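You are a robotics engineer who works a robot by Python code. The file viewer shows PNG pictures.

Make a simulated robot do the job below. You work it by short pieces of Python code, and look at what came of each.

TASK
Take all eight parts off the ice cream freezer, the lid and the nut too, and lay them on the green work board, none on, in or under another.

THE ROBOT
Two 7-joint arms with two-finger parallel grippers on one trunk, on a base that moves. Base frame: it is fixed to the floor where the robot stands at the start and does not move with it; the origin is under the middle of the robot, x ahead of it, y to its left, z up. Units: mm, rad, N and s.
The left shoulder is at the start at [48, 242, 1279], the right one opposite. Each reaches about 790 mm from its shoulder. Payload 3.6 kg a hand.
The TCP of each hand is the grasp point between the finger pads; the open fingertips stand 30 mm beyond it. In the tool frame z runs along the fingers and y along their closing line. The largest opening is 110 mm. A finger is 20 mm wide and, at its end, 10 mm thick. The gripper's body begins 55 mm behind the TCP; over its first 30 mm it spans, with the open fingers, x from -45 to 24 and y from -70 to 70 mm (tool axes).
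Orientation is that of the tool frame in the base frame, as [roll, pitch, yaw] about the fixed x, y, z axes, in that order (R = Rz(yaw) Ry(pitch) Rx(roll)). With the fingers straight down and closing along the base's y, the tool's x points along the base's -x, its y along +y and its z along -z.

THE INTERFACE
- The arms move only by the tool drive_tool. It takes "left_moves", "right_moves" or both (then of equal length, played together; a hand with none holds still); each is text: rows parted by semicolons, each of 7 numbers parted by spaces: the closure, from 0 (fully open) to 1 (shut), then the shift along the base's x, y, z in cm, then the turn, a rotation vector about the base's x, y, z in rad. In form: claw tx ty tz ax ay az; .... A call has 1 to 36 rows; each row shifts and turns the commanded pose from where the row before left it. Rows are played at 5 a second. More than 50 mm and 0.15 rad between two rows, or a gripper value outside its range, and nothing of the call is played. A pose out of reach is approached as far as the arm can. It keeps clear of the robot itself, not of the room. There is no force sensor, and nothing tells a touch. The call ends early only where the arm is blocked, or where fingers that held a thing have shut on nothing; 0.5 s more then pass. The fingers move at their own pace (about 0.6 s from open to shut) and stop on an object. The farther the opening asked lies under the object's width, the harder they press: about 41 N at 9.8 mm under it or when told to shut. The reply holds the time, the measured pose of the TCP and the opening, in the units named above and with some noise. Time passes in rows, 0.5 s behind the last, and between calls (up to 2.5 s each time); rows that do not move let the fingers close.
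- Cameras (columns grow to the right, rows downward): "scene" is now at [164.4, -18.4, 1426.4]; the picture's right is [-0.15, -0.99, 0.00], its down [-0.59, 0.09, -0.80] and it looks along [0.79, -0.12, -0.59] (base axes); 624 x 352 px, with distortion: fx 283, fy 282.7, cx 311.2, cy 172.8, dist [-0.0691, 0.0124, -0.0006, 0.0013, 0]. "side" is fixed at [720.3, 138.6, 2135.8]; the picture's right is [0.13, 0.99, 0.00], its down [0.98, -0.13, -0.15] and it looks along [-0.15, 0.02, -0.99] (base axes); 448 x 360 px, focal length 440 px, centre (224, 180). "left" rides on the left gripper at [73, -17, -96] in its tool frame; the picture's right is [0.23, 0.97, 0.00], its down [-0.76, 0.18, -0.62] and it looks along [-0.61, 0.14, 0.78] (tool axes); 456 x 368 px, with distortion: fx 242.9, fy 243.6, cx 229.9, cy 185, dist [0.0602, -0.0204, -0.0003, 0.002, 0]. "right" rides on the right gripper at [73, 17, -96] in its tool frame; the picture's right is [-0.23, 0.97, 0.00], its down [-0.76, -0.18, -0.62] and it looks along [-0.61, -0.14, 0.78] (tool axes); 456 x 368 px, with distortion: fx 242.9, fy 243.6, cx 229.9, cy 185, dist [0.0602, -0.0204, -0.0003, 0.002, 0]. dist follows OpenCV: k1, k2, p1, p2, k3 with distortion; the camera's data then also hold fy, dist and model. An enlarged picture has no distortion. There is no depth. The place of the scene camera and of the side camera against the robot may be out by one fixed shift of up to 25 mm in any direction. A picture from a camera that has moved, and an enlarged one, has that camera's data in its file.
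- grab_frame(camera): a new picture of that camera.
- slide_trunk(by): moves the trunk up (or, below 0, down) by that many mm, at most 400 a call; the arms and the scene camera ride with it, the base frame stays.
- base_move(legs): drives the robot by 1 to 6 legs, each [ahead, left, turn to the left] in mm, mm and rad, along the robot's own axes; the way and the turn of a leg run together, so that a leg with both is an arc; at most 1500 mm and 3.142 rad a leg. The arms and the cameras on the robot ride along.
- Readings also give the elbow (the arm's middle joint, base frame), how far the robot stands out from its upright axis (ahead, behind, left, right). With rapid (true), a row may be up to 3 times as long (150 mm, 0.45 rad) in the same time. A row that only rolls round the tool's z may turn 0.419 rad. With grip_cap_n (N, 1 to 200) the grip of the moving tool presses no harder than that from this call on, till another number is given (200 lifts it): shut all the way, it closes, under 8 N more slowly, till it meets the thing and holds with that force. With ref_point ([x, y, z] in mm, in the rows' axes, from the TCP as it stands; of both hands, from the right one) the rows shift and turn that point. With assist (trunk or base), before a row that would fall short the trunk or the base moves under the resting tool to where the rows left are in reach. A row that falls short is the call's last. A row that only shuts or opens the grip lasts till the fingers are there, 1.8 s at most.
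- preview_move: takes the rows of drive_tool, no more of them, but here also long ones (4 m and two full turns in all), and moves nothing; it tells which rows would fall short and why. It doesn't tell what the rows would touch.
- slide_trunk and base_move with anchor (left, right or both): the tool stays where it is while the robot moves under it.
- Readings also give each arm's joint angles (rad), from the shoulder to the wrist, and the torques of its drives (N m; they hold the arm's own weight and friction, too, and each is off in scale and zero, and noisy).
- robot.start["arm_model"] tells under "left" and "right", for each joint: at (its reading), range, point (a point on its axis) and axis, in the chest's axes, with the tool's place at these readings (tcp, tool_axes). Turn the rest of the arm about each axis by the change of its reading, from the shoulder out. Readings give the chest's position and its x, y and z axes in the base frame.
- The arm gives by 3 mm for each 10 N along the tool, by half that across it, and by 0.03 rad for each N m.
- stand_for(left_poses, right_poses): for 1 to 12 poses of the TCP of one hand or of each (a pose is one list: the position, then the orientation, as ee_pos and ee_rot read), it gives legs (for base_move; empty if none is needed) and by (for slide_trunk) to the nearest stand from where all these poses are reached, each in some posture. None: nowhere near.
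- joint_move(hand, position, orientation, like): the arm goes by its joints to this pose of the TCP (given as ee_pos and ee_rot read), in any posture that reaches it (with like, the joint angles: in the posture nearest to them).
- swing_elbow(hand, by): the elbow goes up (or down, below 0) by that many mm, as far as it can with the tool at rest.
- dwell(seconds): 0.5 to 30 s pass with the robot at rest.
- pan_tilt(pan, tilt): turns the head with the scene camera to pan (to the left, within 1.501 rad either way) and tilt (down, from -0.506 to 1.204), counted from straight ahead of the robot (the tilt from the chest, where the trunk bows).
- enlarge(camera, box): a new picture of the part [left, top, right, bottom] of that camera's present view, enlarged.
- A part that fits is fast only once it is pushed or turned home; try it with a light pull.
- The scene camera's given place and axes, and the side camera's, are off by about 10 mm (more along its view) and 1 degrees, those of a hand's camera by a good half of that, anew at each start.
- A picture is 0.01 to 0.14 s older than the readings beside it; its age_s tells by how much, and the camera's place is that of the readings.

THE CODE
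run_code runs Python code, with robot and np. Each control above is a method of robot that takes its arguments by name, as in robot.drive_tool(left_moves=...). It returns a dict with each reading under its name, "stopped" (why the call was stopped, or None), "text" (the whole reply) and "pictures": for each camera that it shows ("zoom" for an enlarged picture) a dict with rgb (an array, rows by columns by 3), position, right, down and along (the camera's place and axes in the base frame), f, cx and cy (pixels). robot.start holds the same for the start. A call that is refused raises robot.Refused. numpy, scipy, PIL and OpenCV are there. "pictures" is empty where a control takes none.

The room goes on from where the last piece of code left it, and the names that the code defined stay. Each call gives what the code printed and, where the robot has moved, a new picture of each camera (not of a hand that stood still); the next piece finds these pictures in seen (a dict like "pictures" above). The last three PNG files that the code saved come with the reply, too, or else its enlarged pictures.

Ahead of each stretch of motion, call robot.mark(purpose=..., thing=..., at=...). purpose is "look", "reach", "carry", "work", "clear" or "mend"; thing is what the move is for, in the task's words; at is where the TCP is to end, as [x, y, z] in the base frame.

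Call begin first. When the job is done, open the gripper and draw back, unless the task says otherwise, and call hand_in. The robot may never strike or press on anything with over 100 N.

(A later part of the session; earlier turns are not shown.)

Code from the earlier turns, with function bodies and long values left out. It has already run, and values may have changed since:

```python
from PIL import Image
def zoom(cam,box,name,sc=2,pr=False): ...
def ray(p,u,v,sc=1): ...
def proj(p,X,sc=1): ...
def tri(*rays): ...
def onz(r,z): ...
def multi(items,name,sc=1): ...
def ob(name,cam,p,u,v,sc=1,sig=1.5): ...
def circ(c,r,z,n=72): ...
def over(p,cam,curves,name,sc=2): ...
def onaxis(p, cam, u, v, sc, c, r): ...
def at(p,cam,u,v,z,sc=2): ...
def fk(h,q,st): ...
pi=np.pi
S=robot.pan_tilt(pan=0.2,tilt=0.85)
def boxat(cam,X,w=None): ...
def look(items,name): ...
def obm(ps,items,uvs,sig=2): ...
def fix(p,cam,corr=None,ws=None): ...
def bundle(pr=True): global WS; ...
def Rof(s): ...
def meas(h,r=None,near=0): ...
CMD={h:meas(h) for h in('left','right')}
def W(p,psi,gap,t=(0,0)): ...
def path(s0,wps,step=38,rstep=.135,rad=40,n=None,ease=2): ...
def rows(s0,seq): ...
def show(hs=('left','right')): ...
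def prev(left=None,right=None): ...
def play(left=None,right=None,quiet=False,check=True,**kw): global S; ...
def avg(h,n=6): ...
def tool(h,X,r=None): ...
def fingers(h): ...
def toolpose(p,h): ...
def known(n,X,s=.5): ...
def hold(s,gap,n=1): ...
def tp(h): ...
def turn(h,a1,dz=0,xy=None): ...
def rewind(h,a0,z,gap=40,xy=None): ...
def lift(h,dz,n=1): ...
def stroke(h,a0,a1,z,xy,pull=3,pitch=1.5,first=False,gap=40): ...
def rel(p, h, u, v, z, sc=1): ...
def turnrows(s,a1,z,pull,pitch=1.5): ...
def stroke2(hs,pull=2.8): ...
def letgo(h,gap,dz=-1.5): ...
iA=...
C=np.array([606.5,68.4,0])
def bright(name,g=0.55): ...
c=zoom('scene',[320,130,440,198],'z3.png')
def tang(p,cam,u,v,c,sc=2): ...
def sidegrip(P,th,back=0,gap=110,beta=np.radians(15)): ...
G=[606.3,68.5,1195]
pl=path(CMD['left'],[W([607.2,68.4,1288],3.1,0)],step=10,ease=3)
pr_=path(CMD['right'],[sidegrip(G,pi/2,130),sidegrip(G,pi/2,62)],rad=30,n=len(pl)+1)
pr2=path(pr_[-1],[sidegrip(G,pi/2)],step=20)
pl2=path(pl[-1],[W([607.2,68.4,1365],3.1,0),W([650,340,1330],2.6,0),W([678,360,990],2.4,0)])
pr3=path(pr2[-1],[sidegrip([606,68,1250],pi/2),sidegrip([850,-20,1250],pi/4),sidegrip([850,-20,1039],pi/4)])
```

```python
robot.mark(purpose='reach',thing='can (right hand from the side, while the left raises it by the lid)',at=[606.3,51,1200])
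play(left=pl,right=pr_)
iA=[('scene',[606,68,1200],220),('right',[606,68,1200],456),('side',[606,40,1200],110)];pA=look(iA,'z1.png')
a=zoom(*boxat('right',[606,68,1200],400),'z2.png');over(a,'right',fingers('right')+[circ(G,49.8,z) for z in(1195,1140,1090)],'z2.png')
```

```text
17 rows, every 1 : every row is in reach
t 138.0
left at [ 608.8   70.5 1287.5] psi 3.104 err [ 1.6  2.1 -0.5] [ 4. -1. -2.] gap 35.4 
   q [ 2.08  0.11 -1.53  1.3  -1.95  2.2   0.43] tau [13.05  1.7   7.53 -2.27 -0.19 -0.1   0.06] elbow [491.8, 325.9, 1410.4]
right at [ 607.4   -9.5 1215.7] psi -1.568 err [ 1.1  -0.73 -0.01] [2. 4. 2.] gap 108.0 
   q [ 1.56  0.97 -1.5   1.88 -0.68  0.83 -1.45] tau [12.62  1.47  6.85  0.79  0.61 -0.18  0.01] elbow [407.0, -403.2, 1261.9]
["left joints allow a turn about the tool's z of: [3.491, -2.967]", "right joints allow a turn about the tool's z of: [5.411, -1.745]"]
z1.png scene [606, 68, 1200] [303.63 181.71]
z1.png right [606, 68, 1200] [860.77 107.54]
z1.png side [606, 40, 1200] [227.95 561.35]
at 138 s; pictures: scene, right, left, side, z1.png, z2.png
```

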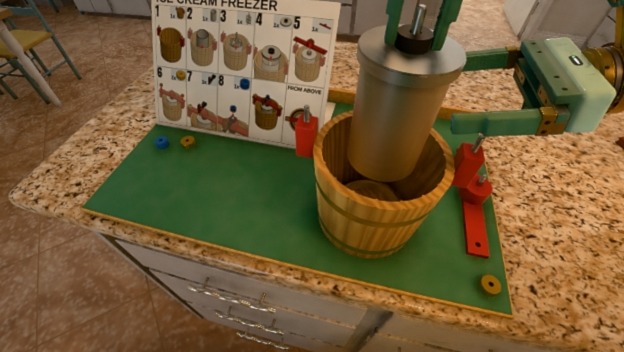

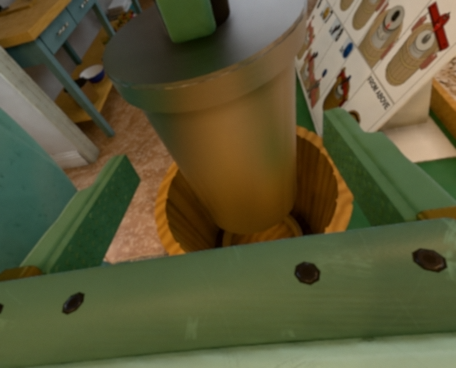

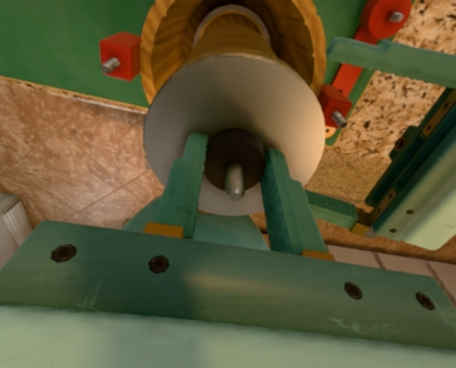

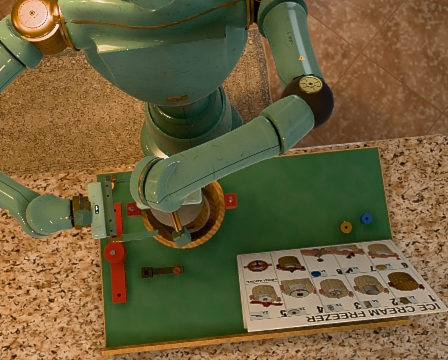

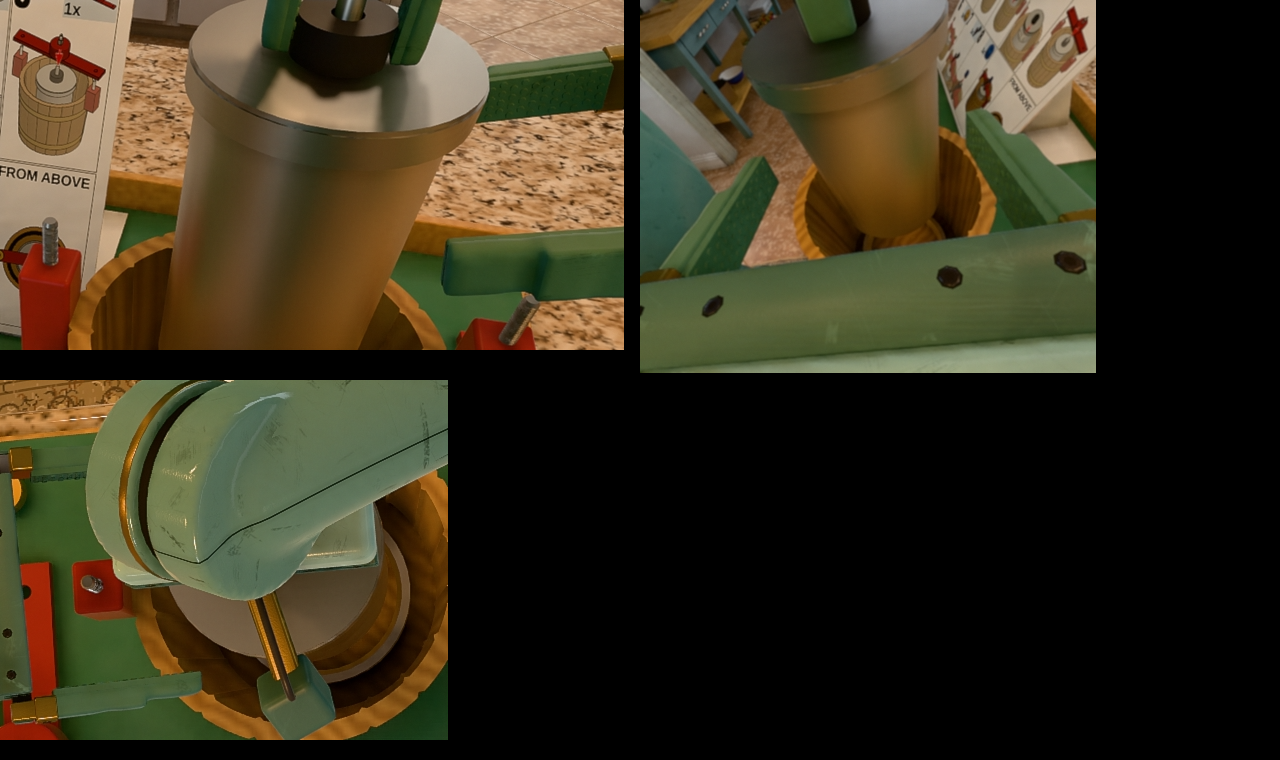

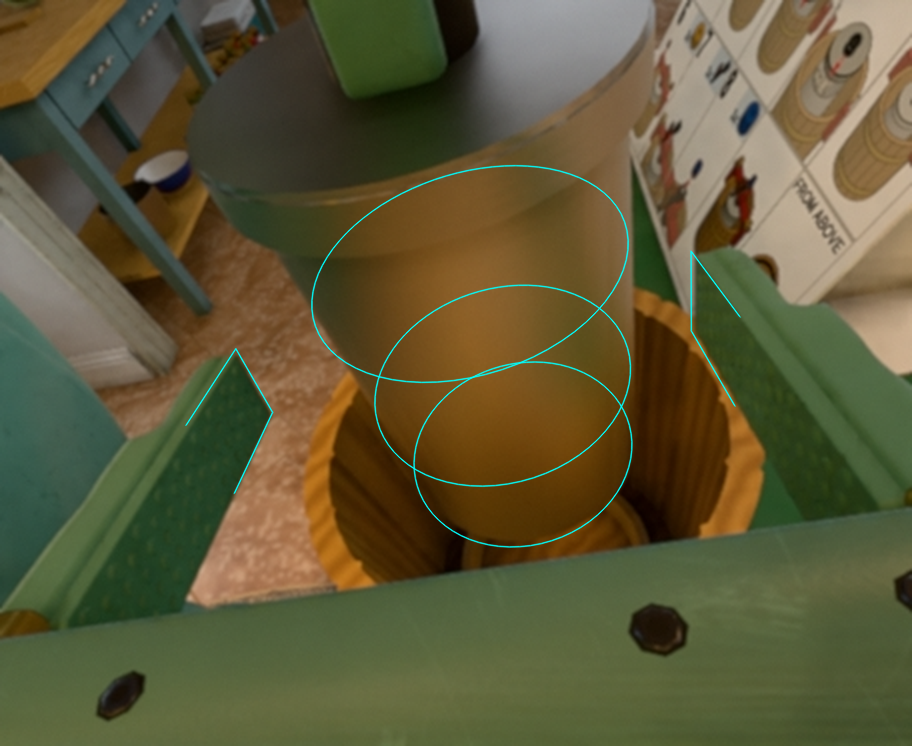

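```python
print([tang(a,'right',u,v,G) for u,v in[(335,352),(633,250)]],toolpose(a,'right')[0])
c=zoom('scene',[330,130,440,192],'z3.png')
G=[607.0,69.0,1195]
sq=path(CMD['right'],[sidegrip(G,pi/2)],step=16,ease=1)
play(right=sq+hold(sq[-1],110,1)+hold(sq[-1],0,1));show(['left'])
iA=[('scene',[606,68,1220],220),('scene',[560,68,1245])];pA0=look(iA,'z1.png')
robot.mark(purpose='work',thing='lid: pull it off the held can',at=[607.2,68.4,1360])
play(left=lift('left',5,2));show(['right'])
pA=look(iA,'z2.png')
```

```text
[array([  48.44, 1187.6 ]), array([ -51.24, 1192.27])] [ 607.58   -9.3  1214.55]
7 rows, every 1 : every row is in reach
t 140.7
right at [ 608.6   50.2 1200. ] psi -1.575 err [ 1.6  -1.41  0.34] [-5. -3. -4.] gap 99.6 
   q [ 1.57  0.82 -1.57  1.87 -0.68  0.64 -1.36] tau [15.4   0.55  9.93  0.23  1.12 -0.53  0.13] elbow [443.0, -370.0, 1261.1]
["right joints allow a turn about the tool's z of: [5.585, -1.92]"]
left at [ 608.    70.2 1289.5] psi 3.104 err [0.8 1.8 1.5] [ 4. -1. -4.] gap 35.4 
   q [ 2.08  0.11 -1.53  1.3  -1.95  2.2   0.42] tau [11.33  0.89  6.15 -1.7   0.12  0.15  0.08] elbow [489.2, 329.7, 1415.8]
z1.png scene [606, 68, 1220] [302.99 183.67]
z1.png scene [560, 68, 1245] [947.46 179.76]
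2 rows, every 1 : every row is in reach
t 141.4
left at [ 607.6   69.  1292.3] psi 3.104 err [ 0.4  0.6 -0.7] [ 4. -1. -2.] gap 35.4 
   q [ 2.09  0.1  -1.53  1.29 -1.95  2.21  0.41] tau [11.71  0.58  6.02 -1.84 -0.15 -0.1   0.08] elbow [486.8, 326.2, 1416.5]
["left joints allow a turn about the tool's z of: [3.316, -2.967]"]
right at [ 608.6   50.1 1199.9] psi -1.577 err [ 1.6  -1.51  0.24] [-7. -3. -7.] gap 99.6 
   q [ 1.57  0.82 -1.57  1.87 -0.68  0.64 -1.36] tau [16.04  1.12  9.8   0.69  1.07 -0.45 -0.05] elbow [442.0, -370.0, 1261.5]
z2.png scene [606, 68, 1220] [302.89 182.69]
z2.png scene [560, 68, 1245] [947.31 180.62]
at 141 s; pictures: scene, right, left, side, z3.png, z1.png, z2.png
```

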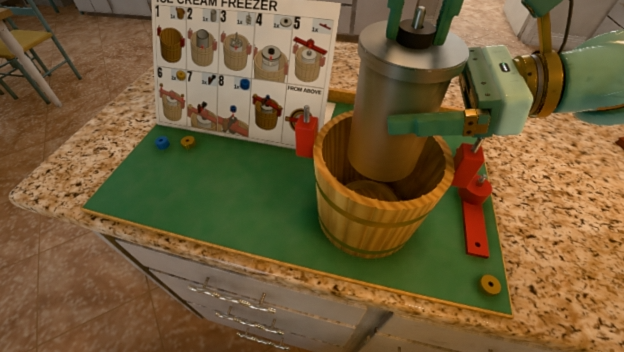

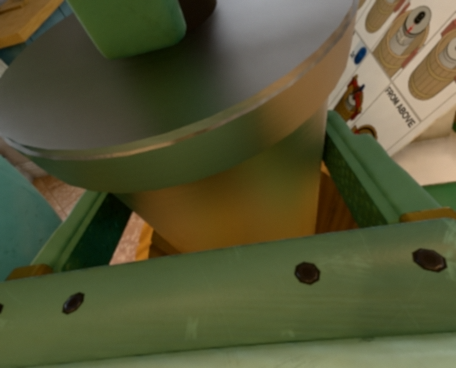

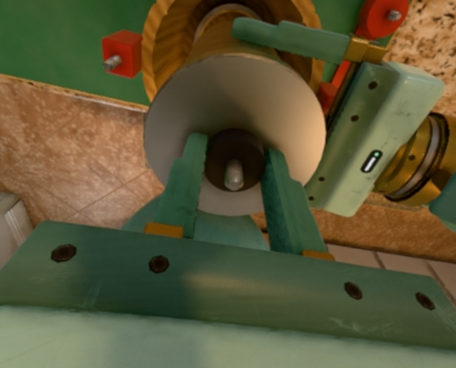

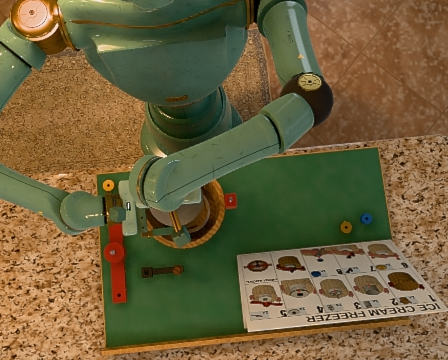

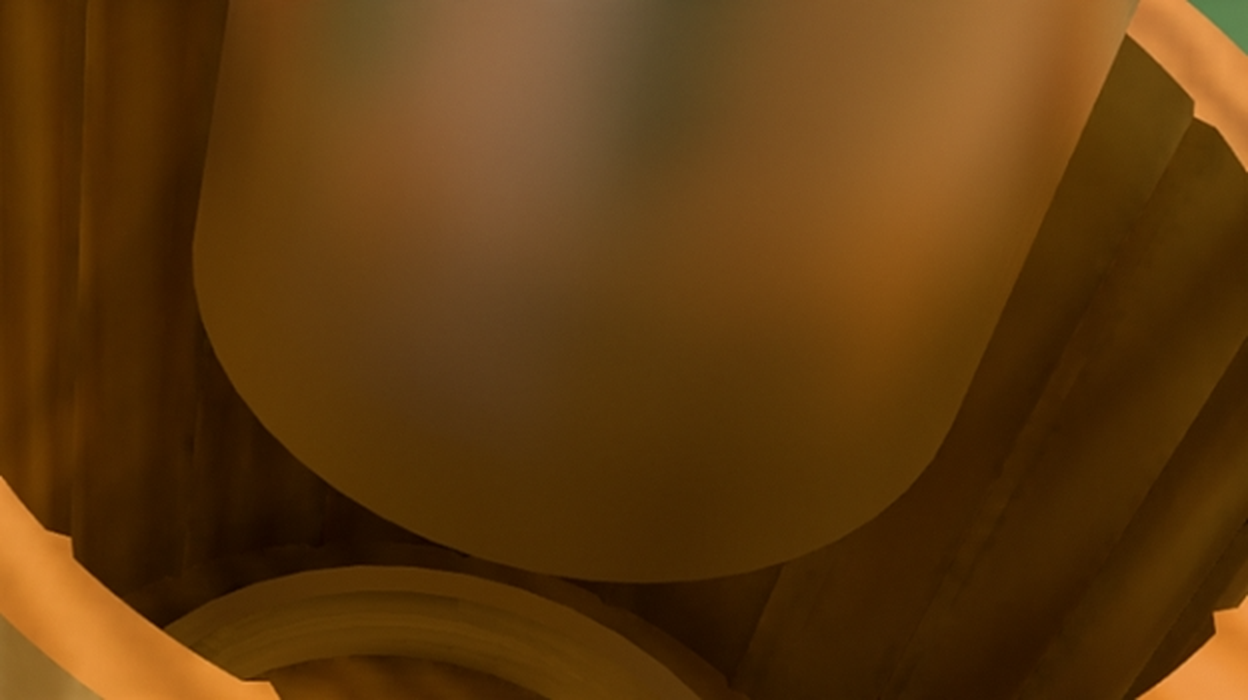

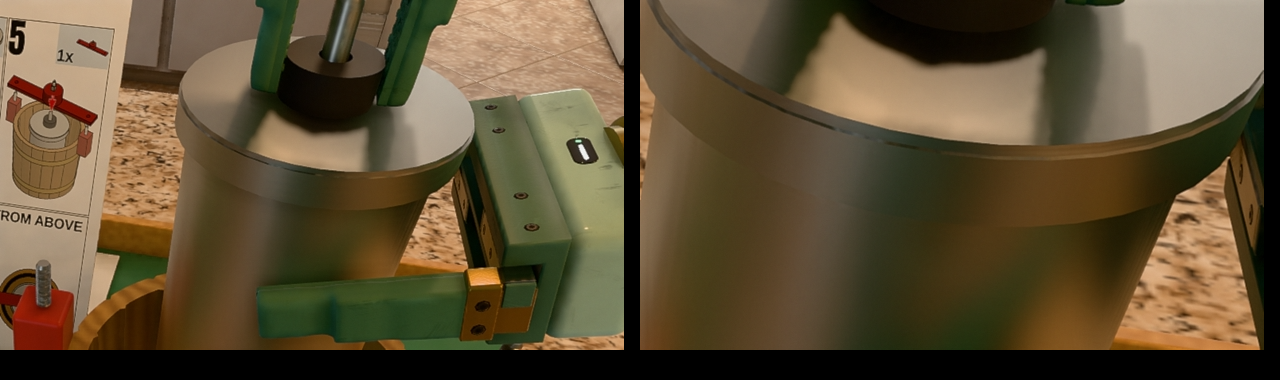

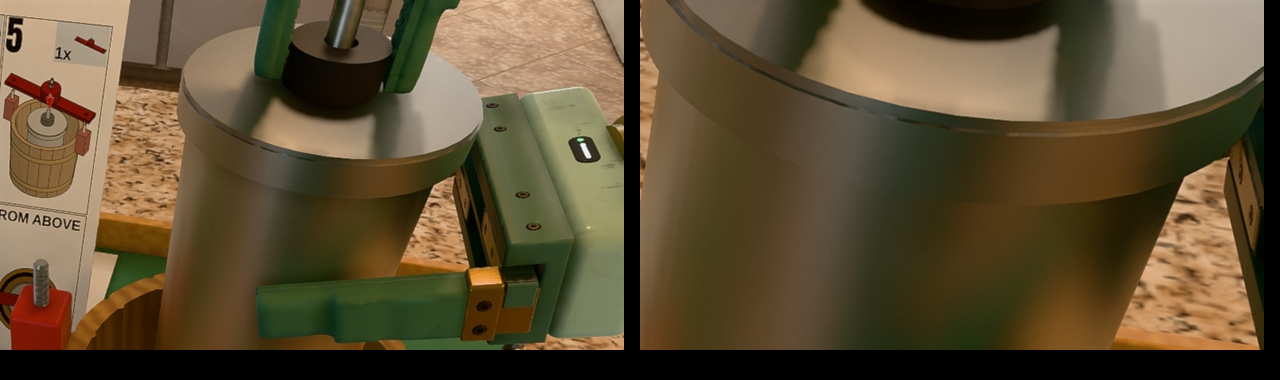

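```python
print('can bottom',onaxis(c,'scene',630,582,2,[607.5,69],49.8))
play(left=path(CMD['left'],[W([607.4,68.4,1358],3.1,0)],step=11,ease=2));show(['right'])
iA=[('scene',[606,68,1260],220),('right',[606,68,1260],456),('left',[606,68,1260],456)];pA=look(iA,'z1.png')
```

```text
can bottom [ 558.34   61.05 1092.59]
8 rows, every 1 : every row is in reach
t 143.4
left at [ 606.4   69.9 1358.3] psi 3.104 err [-1.   1.5  0.3] [ 4. -1. -2.] gap 35.4 
   q [ 2.25  0.04 -1.59  1.08 -1.9   2.34  0.21] tau [10.9   2.99  5.38 -2.31 -0.21 -0.15  0.12] elbow [462.7, 304.5, 1457.8]
["left joints allow a turn about the tool's z of: [3.142, -3.142]"]
right at [ 608.6   50.1 1199.9] psi -1.576 err [ 1.6  -1.51  0.24] [-5. -3. -4.] gap 99.6 
   q [ 1.57  0.82 -1.57  1.87 -0.68  0.64 -1.36] tau [16.01  1.09  9.56  0.99  1.05 -0.39 -0.07] elbow [439.2, -368.7, 1262.2]
z1.png scene [606, 68, 1260] [303.59 128.73]
z1.png right [606, 68, 1260] [795.1   16.45]
z1.png left [606, 68, 1260] [234.17 491.19]
at 143 s; pictures: scene, left, side, z1.png
```

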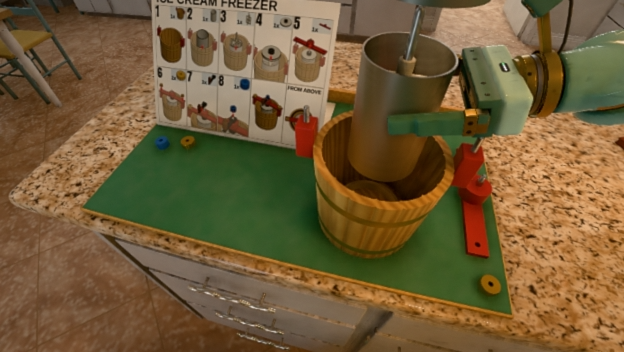

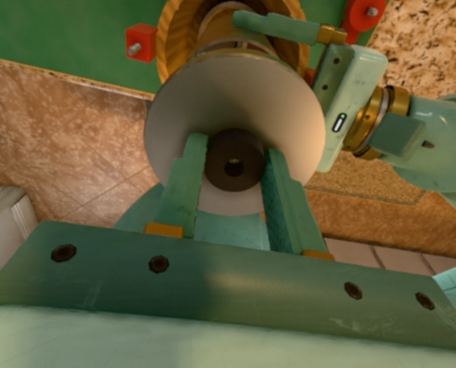

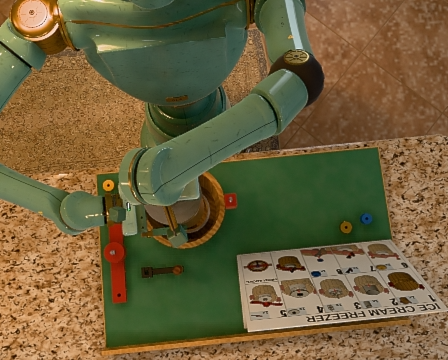

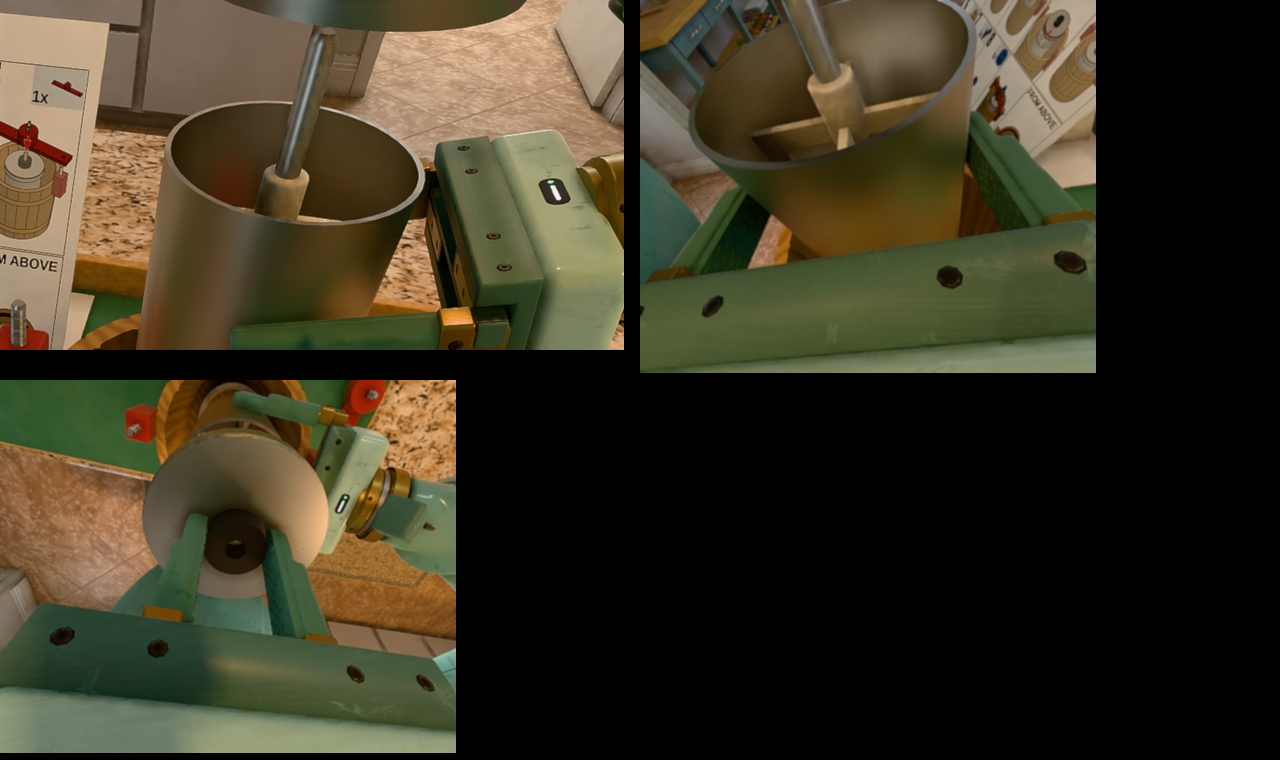

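```python
robot.mark(purpose='carry',thing='lid to the green board',at=[676,320,980])
pl=path(CMD['left'],[W([640,200,1366],2.8,0),W([676,320,1280],2.5,0),W([676,320,990],2.4,0)],rad=[50,50])
pl+=[W([676,320,z],2.4,0) for z in(984,981,979.5)]
play(left=pl)
iA=[('scene',[676,320,945],156),('left',[676,320,945],456)];pA=look(iA,'z1.png')
a=zoom(*boxat('side',[607,68,1250]),'z2.png')
b=zoom(*boxat('scene',[607,68,1265],150),'z3.png')
```

```text
20 rows, every 1 : every row is in reach
t 147.8
left at [676.  319.8 979.7] psi 2.408 err [ 0.  -0.2  0.2] [ 8.  4. -2.] gap 35.4 
   q [ 1.56  0.69 -1.79  1.49 -2.07  1.54 -0.38] tau [11.65 -1.46  6.72  0.31 -0.2  -0.14  0.09] elbow [462.7, 499.9, 1251.4]
["left joints allow a turn about the tool's z of: [2.618, -3.84]"]
z1.png scene [676, 320, 945] [318.74 176.46]
z1.png left [676, 320, 945] [874.76 153.74]
at 148 s; pictures: scene, left, side, z1.png, z2.png, z3.png
```

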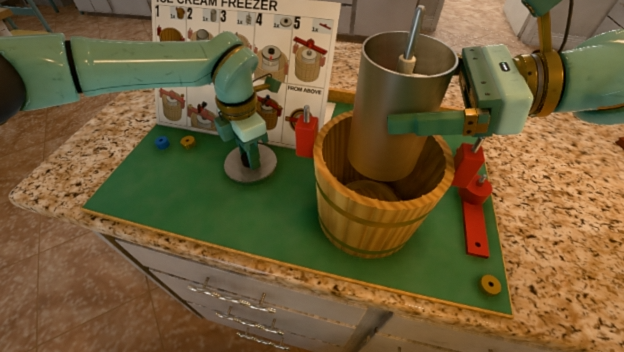

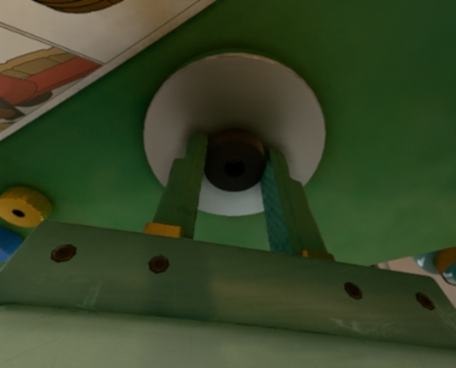

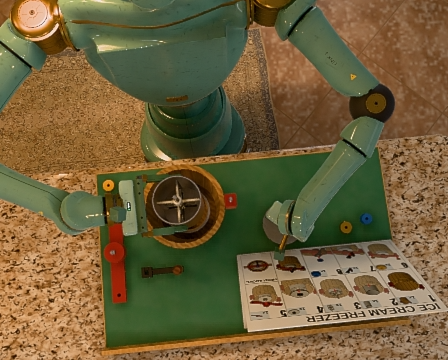

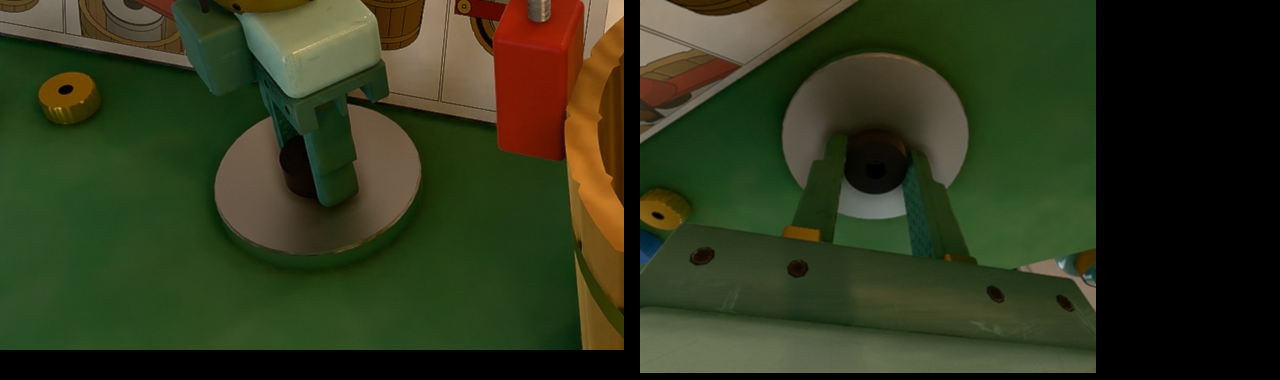

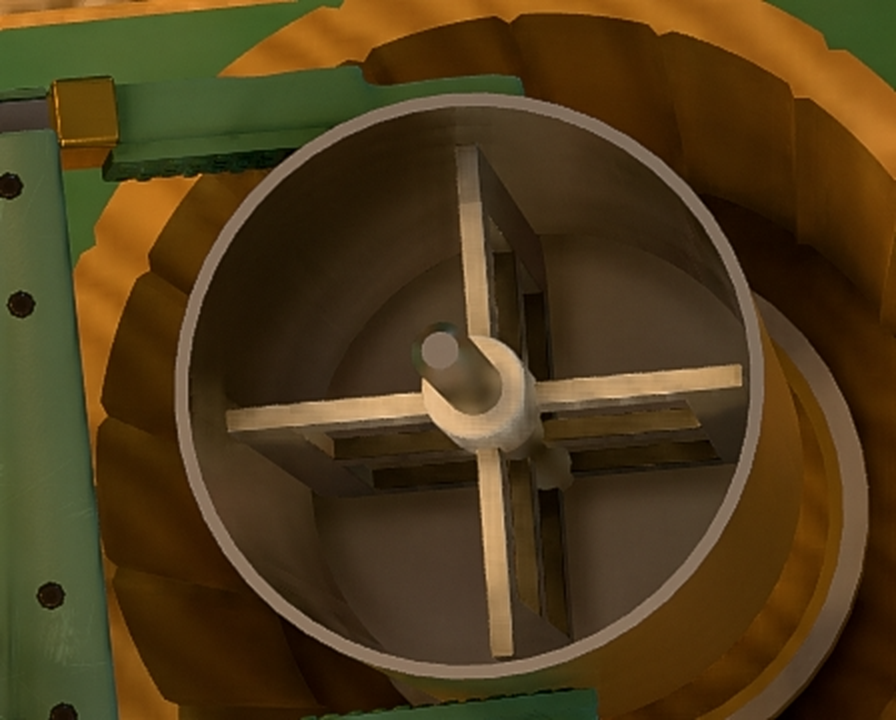

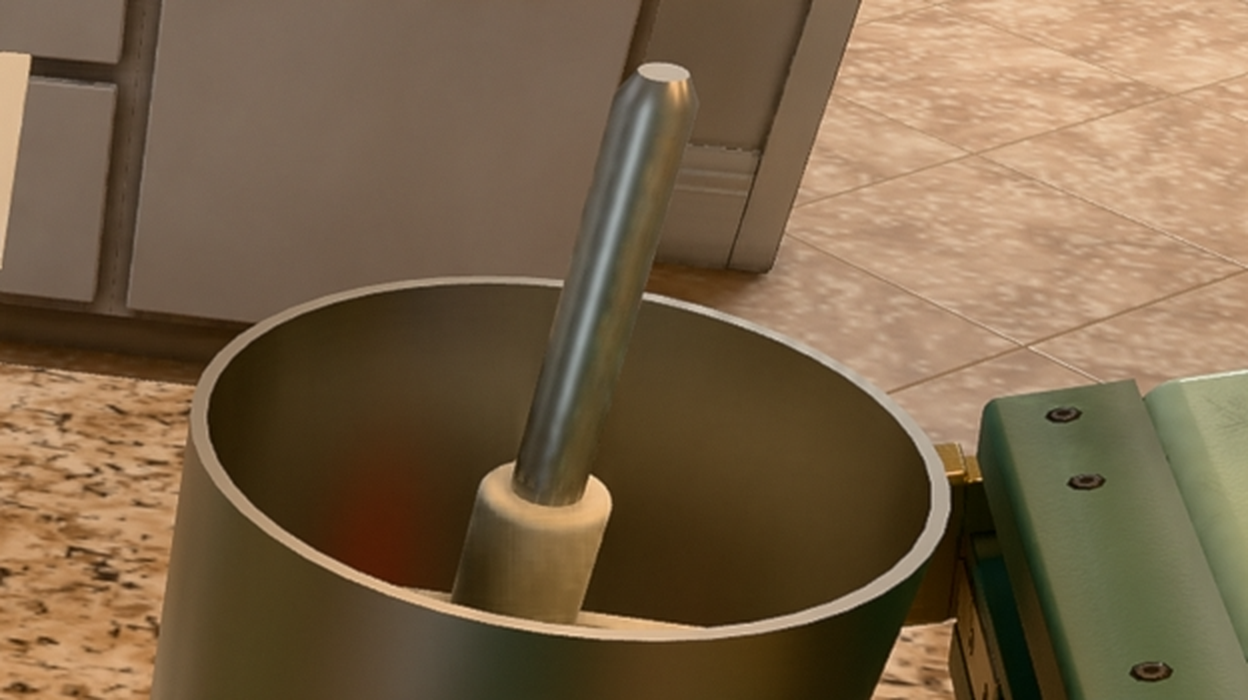

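```python
T,e=tri(ray(fix(a,'side'),440,350,2),ray(fix(b,'scene'),664,71,2));print('top',T,e)
K,e=tri(ray(fix(a,'side'),473,386,2),ray(fix(b,'scene'),547,490,2));print('collar',K,e)
print('rim',onaxis(b,'scene',640,640,2,K,49.8))
E=[at(a,'side',u,v,1222) for u,v in[(467,146),(503,656),(228,421),(741,376)]];print(E)
print('blade yaw',np.arctan2(*(E[1]-E[0])[[1,0]]),np.arctan2(*(E[3]-E[2])[[1,0]])-pi/2,np.linalg.norm(E[1]-E[0]),np.linalg.norm(E[3]-E[2]))
r=zoom('right',[60,0,340,226],'z1.png')
d=zoom('side',[345,285,385,317],'z2.png')
d=zoom('scene',[210,10,270,44],'z3.png')
def slant(P,th,al,gap,back=0,ahead=16,flip=0):
    # fingers lean by al from straight down toward azimuth th (al<0: away from it); the pads meet P
    d=np.array([np.cos(th)*np.sin(al),np.sin(th)*np.sin(al),-np.cos(al)])
    return W(np.array(P)-(ahead+back)*d,th+pi+flip,gap,(al*np.sin(th),-al*np.cos(th)))
th=-pi/4-.045;al=np.radians(55)
Pg=T-[0,0,20]
p1=path(CMD['left'],[W([676,320,1060],2.4,50),slant([560,220,1270],th,al*.7,44),slant(Pg,th,al,40,60),slant(Pg,th,al,40)])
p2=path(p1[-1],[slant(Pg+[0,0,185],th,al,0)])
prev(left=p1+p2)
for phi in(90,70,50):
    t2=np.radians(phi)-pi
    p3=path(p2[-1],[slant([560,260,1420],th,al*.8,0),slant([535,400,1120],t2,al-pi/2,0),slant([535,400,967],t2,al-pi/2,0)])
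    print(phi);prev(left=p1+p2+p3)
```

```text
top [ 608.5    70.07 1293.27] [0.2 0.2]
collar [ 608.67   69.91 1241.19] [0.06 0.06]
rim [ 559.64   61.14 1247.97]
[array([ 564.33,   72.11, 1222.  ]), array([ 653.46,   67.79, 1222.  ]), array([ 606.7 ,   25.33, 1222.  ]), array([ 610.86,  114.52, 1222.  ])]
blade yaw -0.04849129821060692 -0.04670167996381447 89.2414365109115 89.28267588149541
23 rows, every 1 : every row is in reach
90
45 rows, every 2 : every row is in reach
70
46 rows, every 2 : every row is in reach
50
47 rows, every 2 : every row is in reach
at 148 s; pictures: scene, side, z1.png, z2.png, z3.png
```

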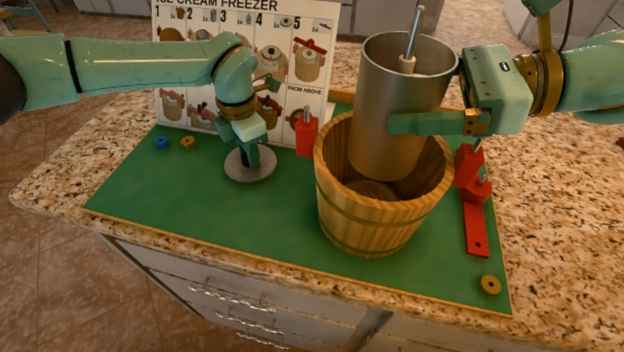

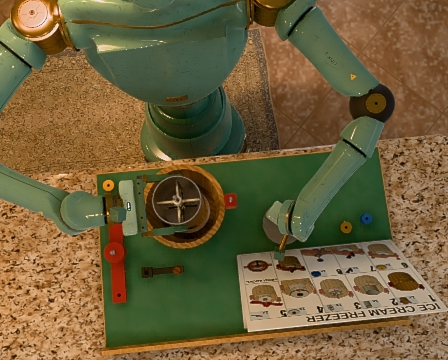

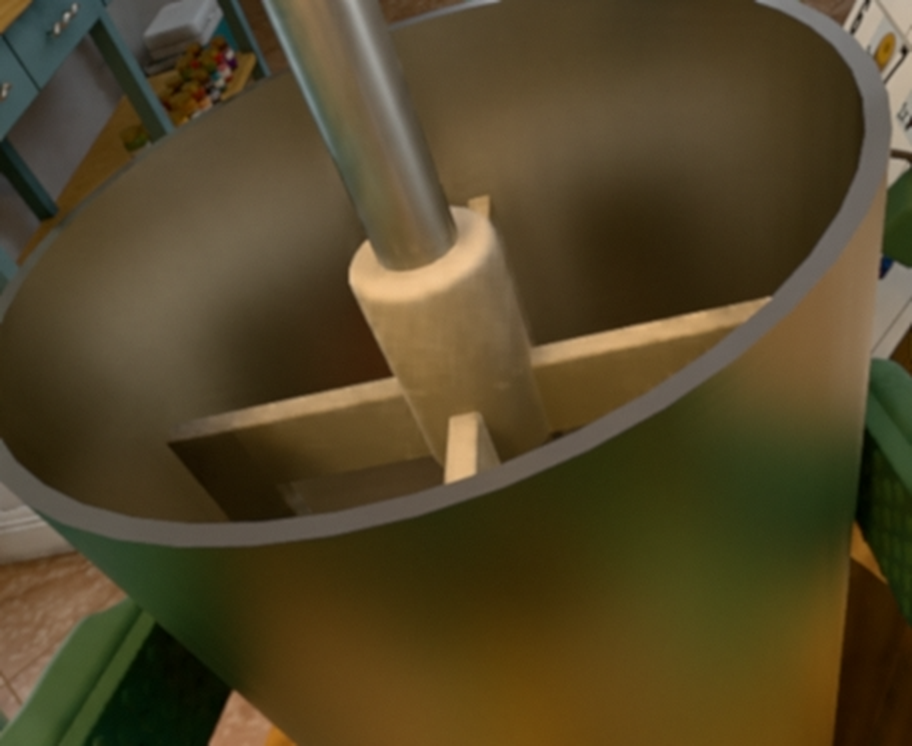

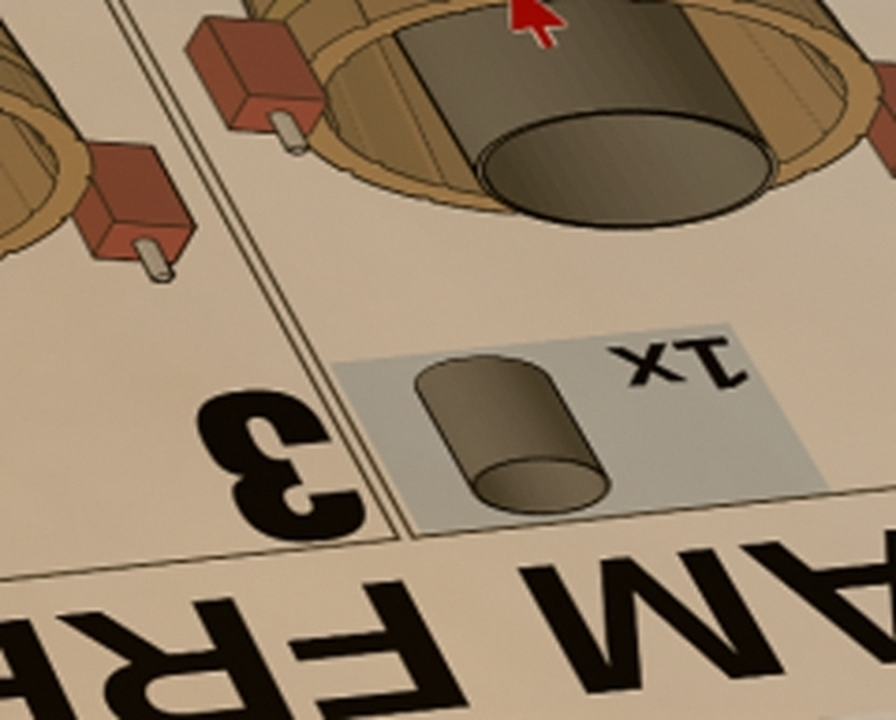

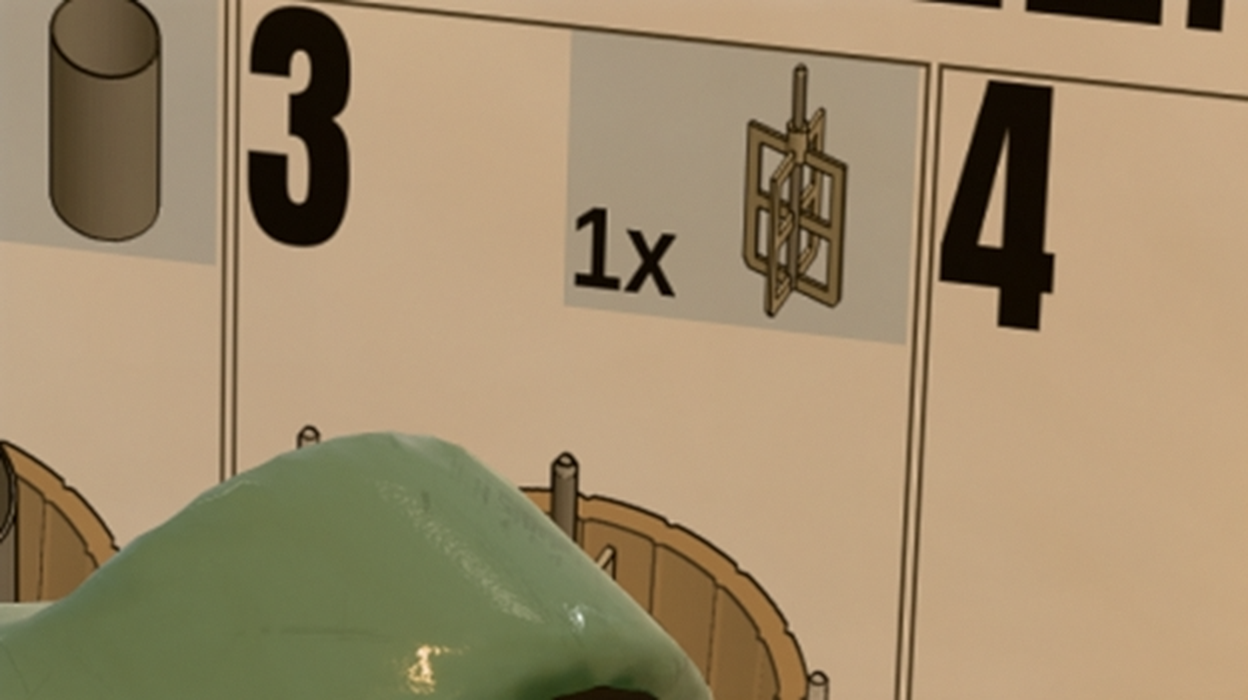

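```python
robot.mark(purpose='clear',thing='lid',at=[676,320,1060])
play(left=letgo('left',52,-1.5),quiet=True)
tg=slant(Pg,th,al,34)
robot.mark(purpose='reach',thing='dasher (by its shaft)',at=[float(x) for x in tg[:3]])
p1=path(CMD['left'],[W([676,320,1070],2.4,52),slant([575,225,1270],th,al*.75,44),slant(Pg,th,al,34,60),slant(Pg,th,al,34,8)])+[tg]
play(left=p1)
iA=[('scene',Pg,150),('left',Pg,152),('side',Pg),('scene',[676,320,945],156)];pA=look(iA,'z1.png')
```

```text
2 rows, every 1 : every row is in reach
["left joints allow a turn about the tool's z of: [2.618, -3.84]"]
17 rows, every 1 : every row is in reach
t 152.3
left at [ 600.7   79.9 1281.5] psi 2.319 err [ 1.04  0.16 -0.95] [7. 2. 1.] gap 33.5 
   q [ 1.79  0.6  -1.32  2.16 -2.34  1.29  0.52] tau [ 9.19 -1.78  6.5  -0.92 -0.62 -0.48  0.12] elbow [475.6, 473.3, 1324.1]
["left joints allow a turn about the tool's z of: [5.236, -2.967]"]
z1.png scene [ 608.5    70.07 1273.27] [305.68 122.78]
z1.png left [ 608.5    70.07 1273.27] [869.7  186.82]
z1.png side [ 608.5    70.07 1273.27] [228.89 561.68]
z1.png scene [676, 320, 945] [958.48 556.44]
at 152 s; pictures: scene, left, side, z1.png
```

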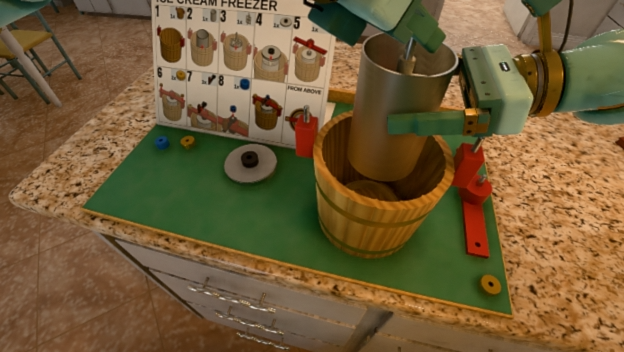

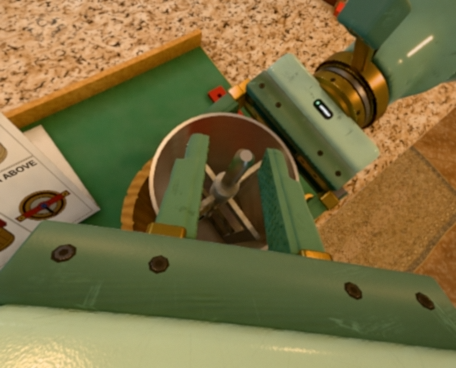

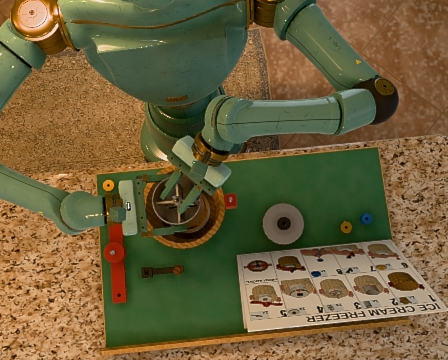

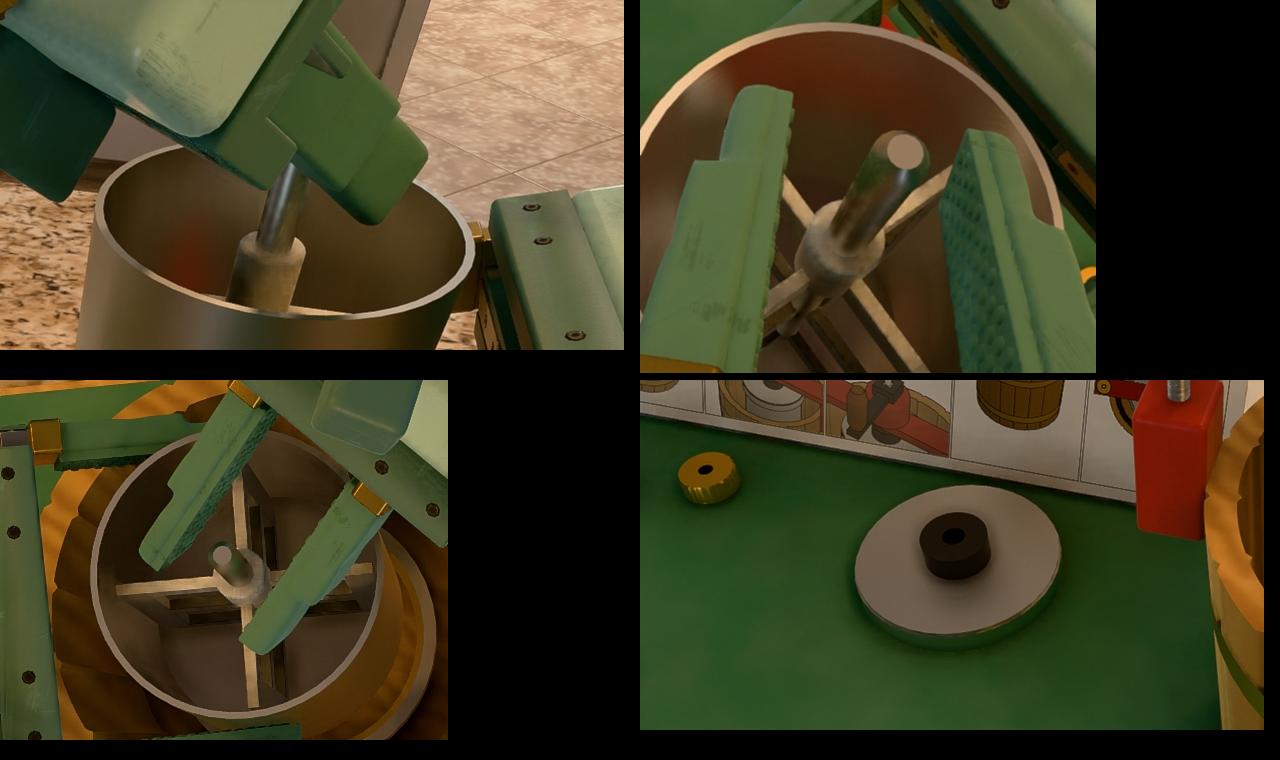

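```python
play(left=hold(CMD['left'],0,1));zg0=S['left_ee_pos'][2]
top=slant(Pg+[0,0,178],th,al,0)
robot.mark(purpose='work',thing='dasher: draw it out of the can',at=[float(x) for x in top[:3]])
p2=path(CMD['left'],[top],step=16,ease=3)
play(left=p2[:2]);show(['right'])
if S['left_ee_pos'][2]-CMD['left'][2]>-3.5 and S['left_joint torques'][0]<12:
    play(left=path(CMD['left'],[top],step=18,ease=2))
iA=[('scene',[608,70,1270],220),('left',top[:3],456),('side',[608,70,1350],100),('right',[608,70,1270],456)];pA=look(iA,'z1.png')
b=zoom(*boxat('scene',[608,70,1280],150),'z2.png')
```

```text
1 rows, every 1 : every row is in reach
t 152.8
left at [ 600.3   81.1 1280.9] psi 2.319 err [ 0.64  1.36 -1.55] [7. 2. 1.] gap 9.1 
   q [ 1.78  0.61 -1.32  2.16 -2.34  1.29  0.52] tau [ 8.98 -2.09  6.1  -1.01 -0.62 -0.44  0.12] elbow [475.6, 473.3, 1324.1]
["left joints allow a turn about the tool's z of: [5.236, -2.967]"]
2 rows, every 1 : every row is in reach
t 153.7
left at [ 600.1   80.1 1291.4] psi 2.317 err [ 0.44  0.36 -2.17] [6. 2. 4.] gap 9.1 
   q [ 1.81  0.6  -1.3   2.14 -2.31  1.31  0.5 ] tau [10.18 -2.06  7.17 -1.72 -0.62 -0.58  0.02] elbow [477.1, 474.5, 1333.2]
["left joints allow a turn about the tool's z of: [5.236, -2.967]"]
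right at [ 608.7   50.9 1199.6] psi -1.578 err [ 1.7  -0.71 -0.06] [-7. -2. -6.] gap 99.6 
   q [ 1.58  0.82 -1.57  1.88 -0.68  0.64 -1.36] tau [15.16  0.93  8.79  0.73  0.91 -0.29 -0.04] elbow [439.2, -368.7, 1262.2]
12 rows, every 1 : every row is in reach
t 156.4
left at [ 599.1   79.5 1459.5] psi 2.314 err [-0.56 -0.24 -0.95] [ 2. -6. -1.] gap 9.1 
   q [ 2.13  0.48 -1.18  1.76 -1.98  1.49  0.21] tau [ 9.6  -1.39  6.2  -2.42 -0.68 -0.78  0.11] elbow [455.3, 445.4, 1424.1]
["left joints allow a turn about the tool's z of: [3.142, -3.316]"]
z1.png scene [608, 70, 1270] [304.13  97.72]
z1.png left [ 599.66   79.74 1460.45] [874.85 187.35]
z1.png side [608, 70, 1350] [226.29 561.15]
z1.png right [608, 70, 1270] [787.57 358.09]
at 156 s; pictures: scene, left, side, z1.png, z2.png
```

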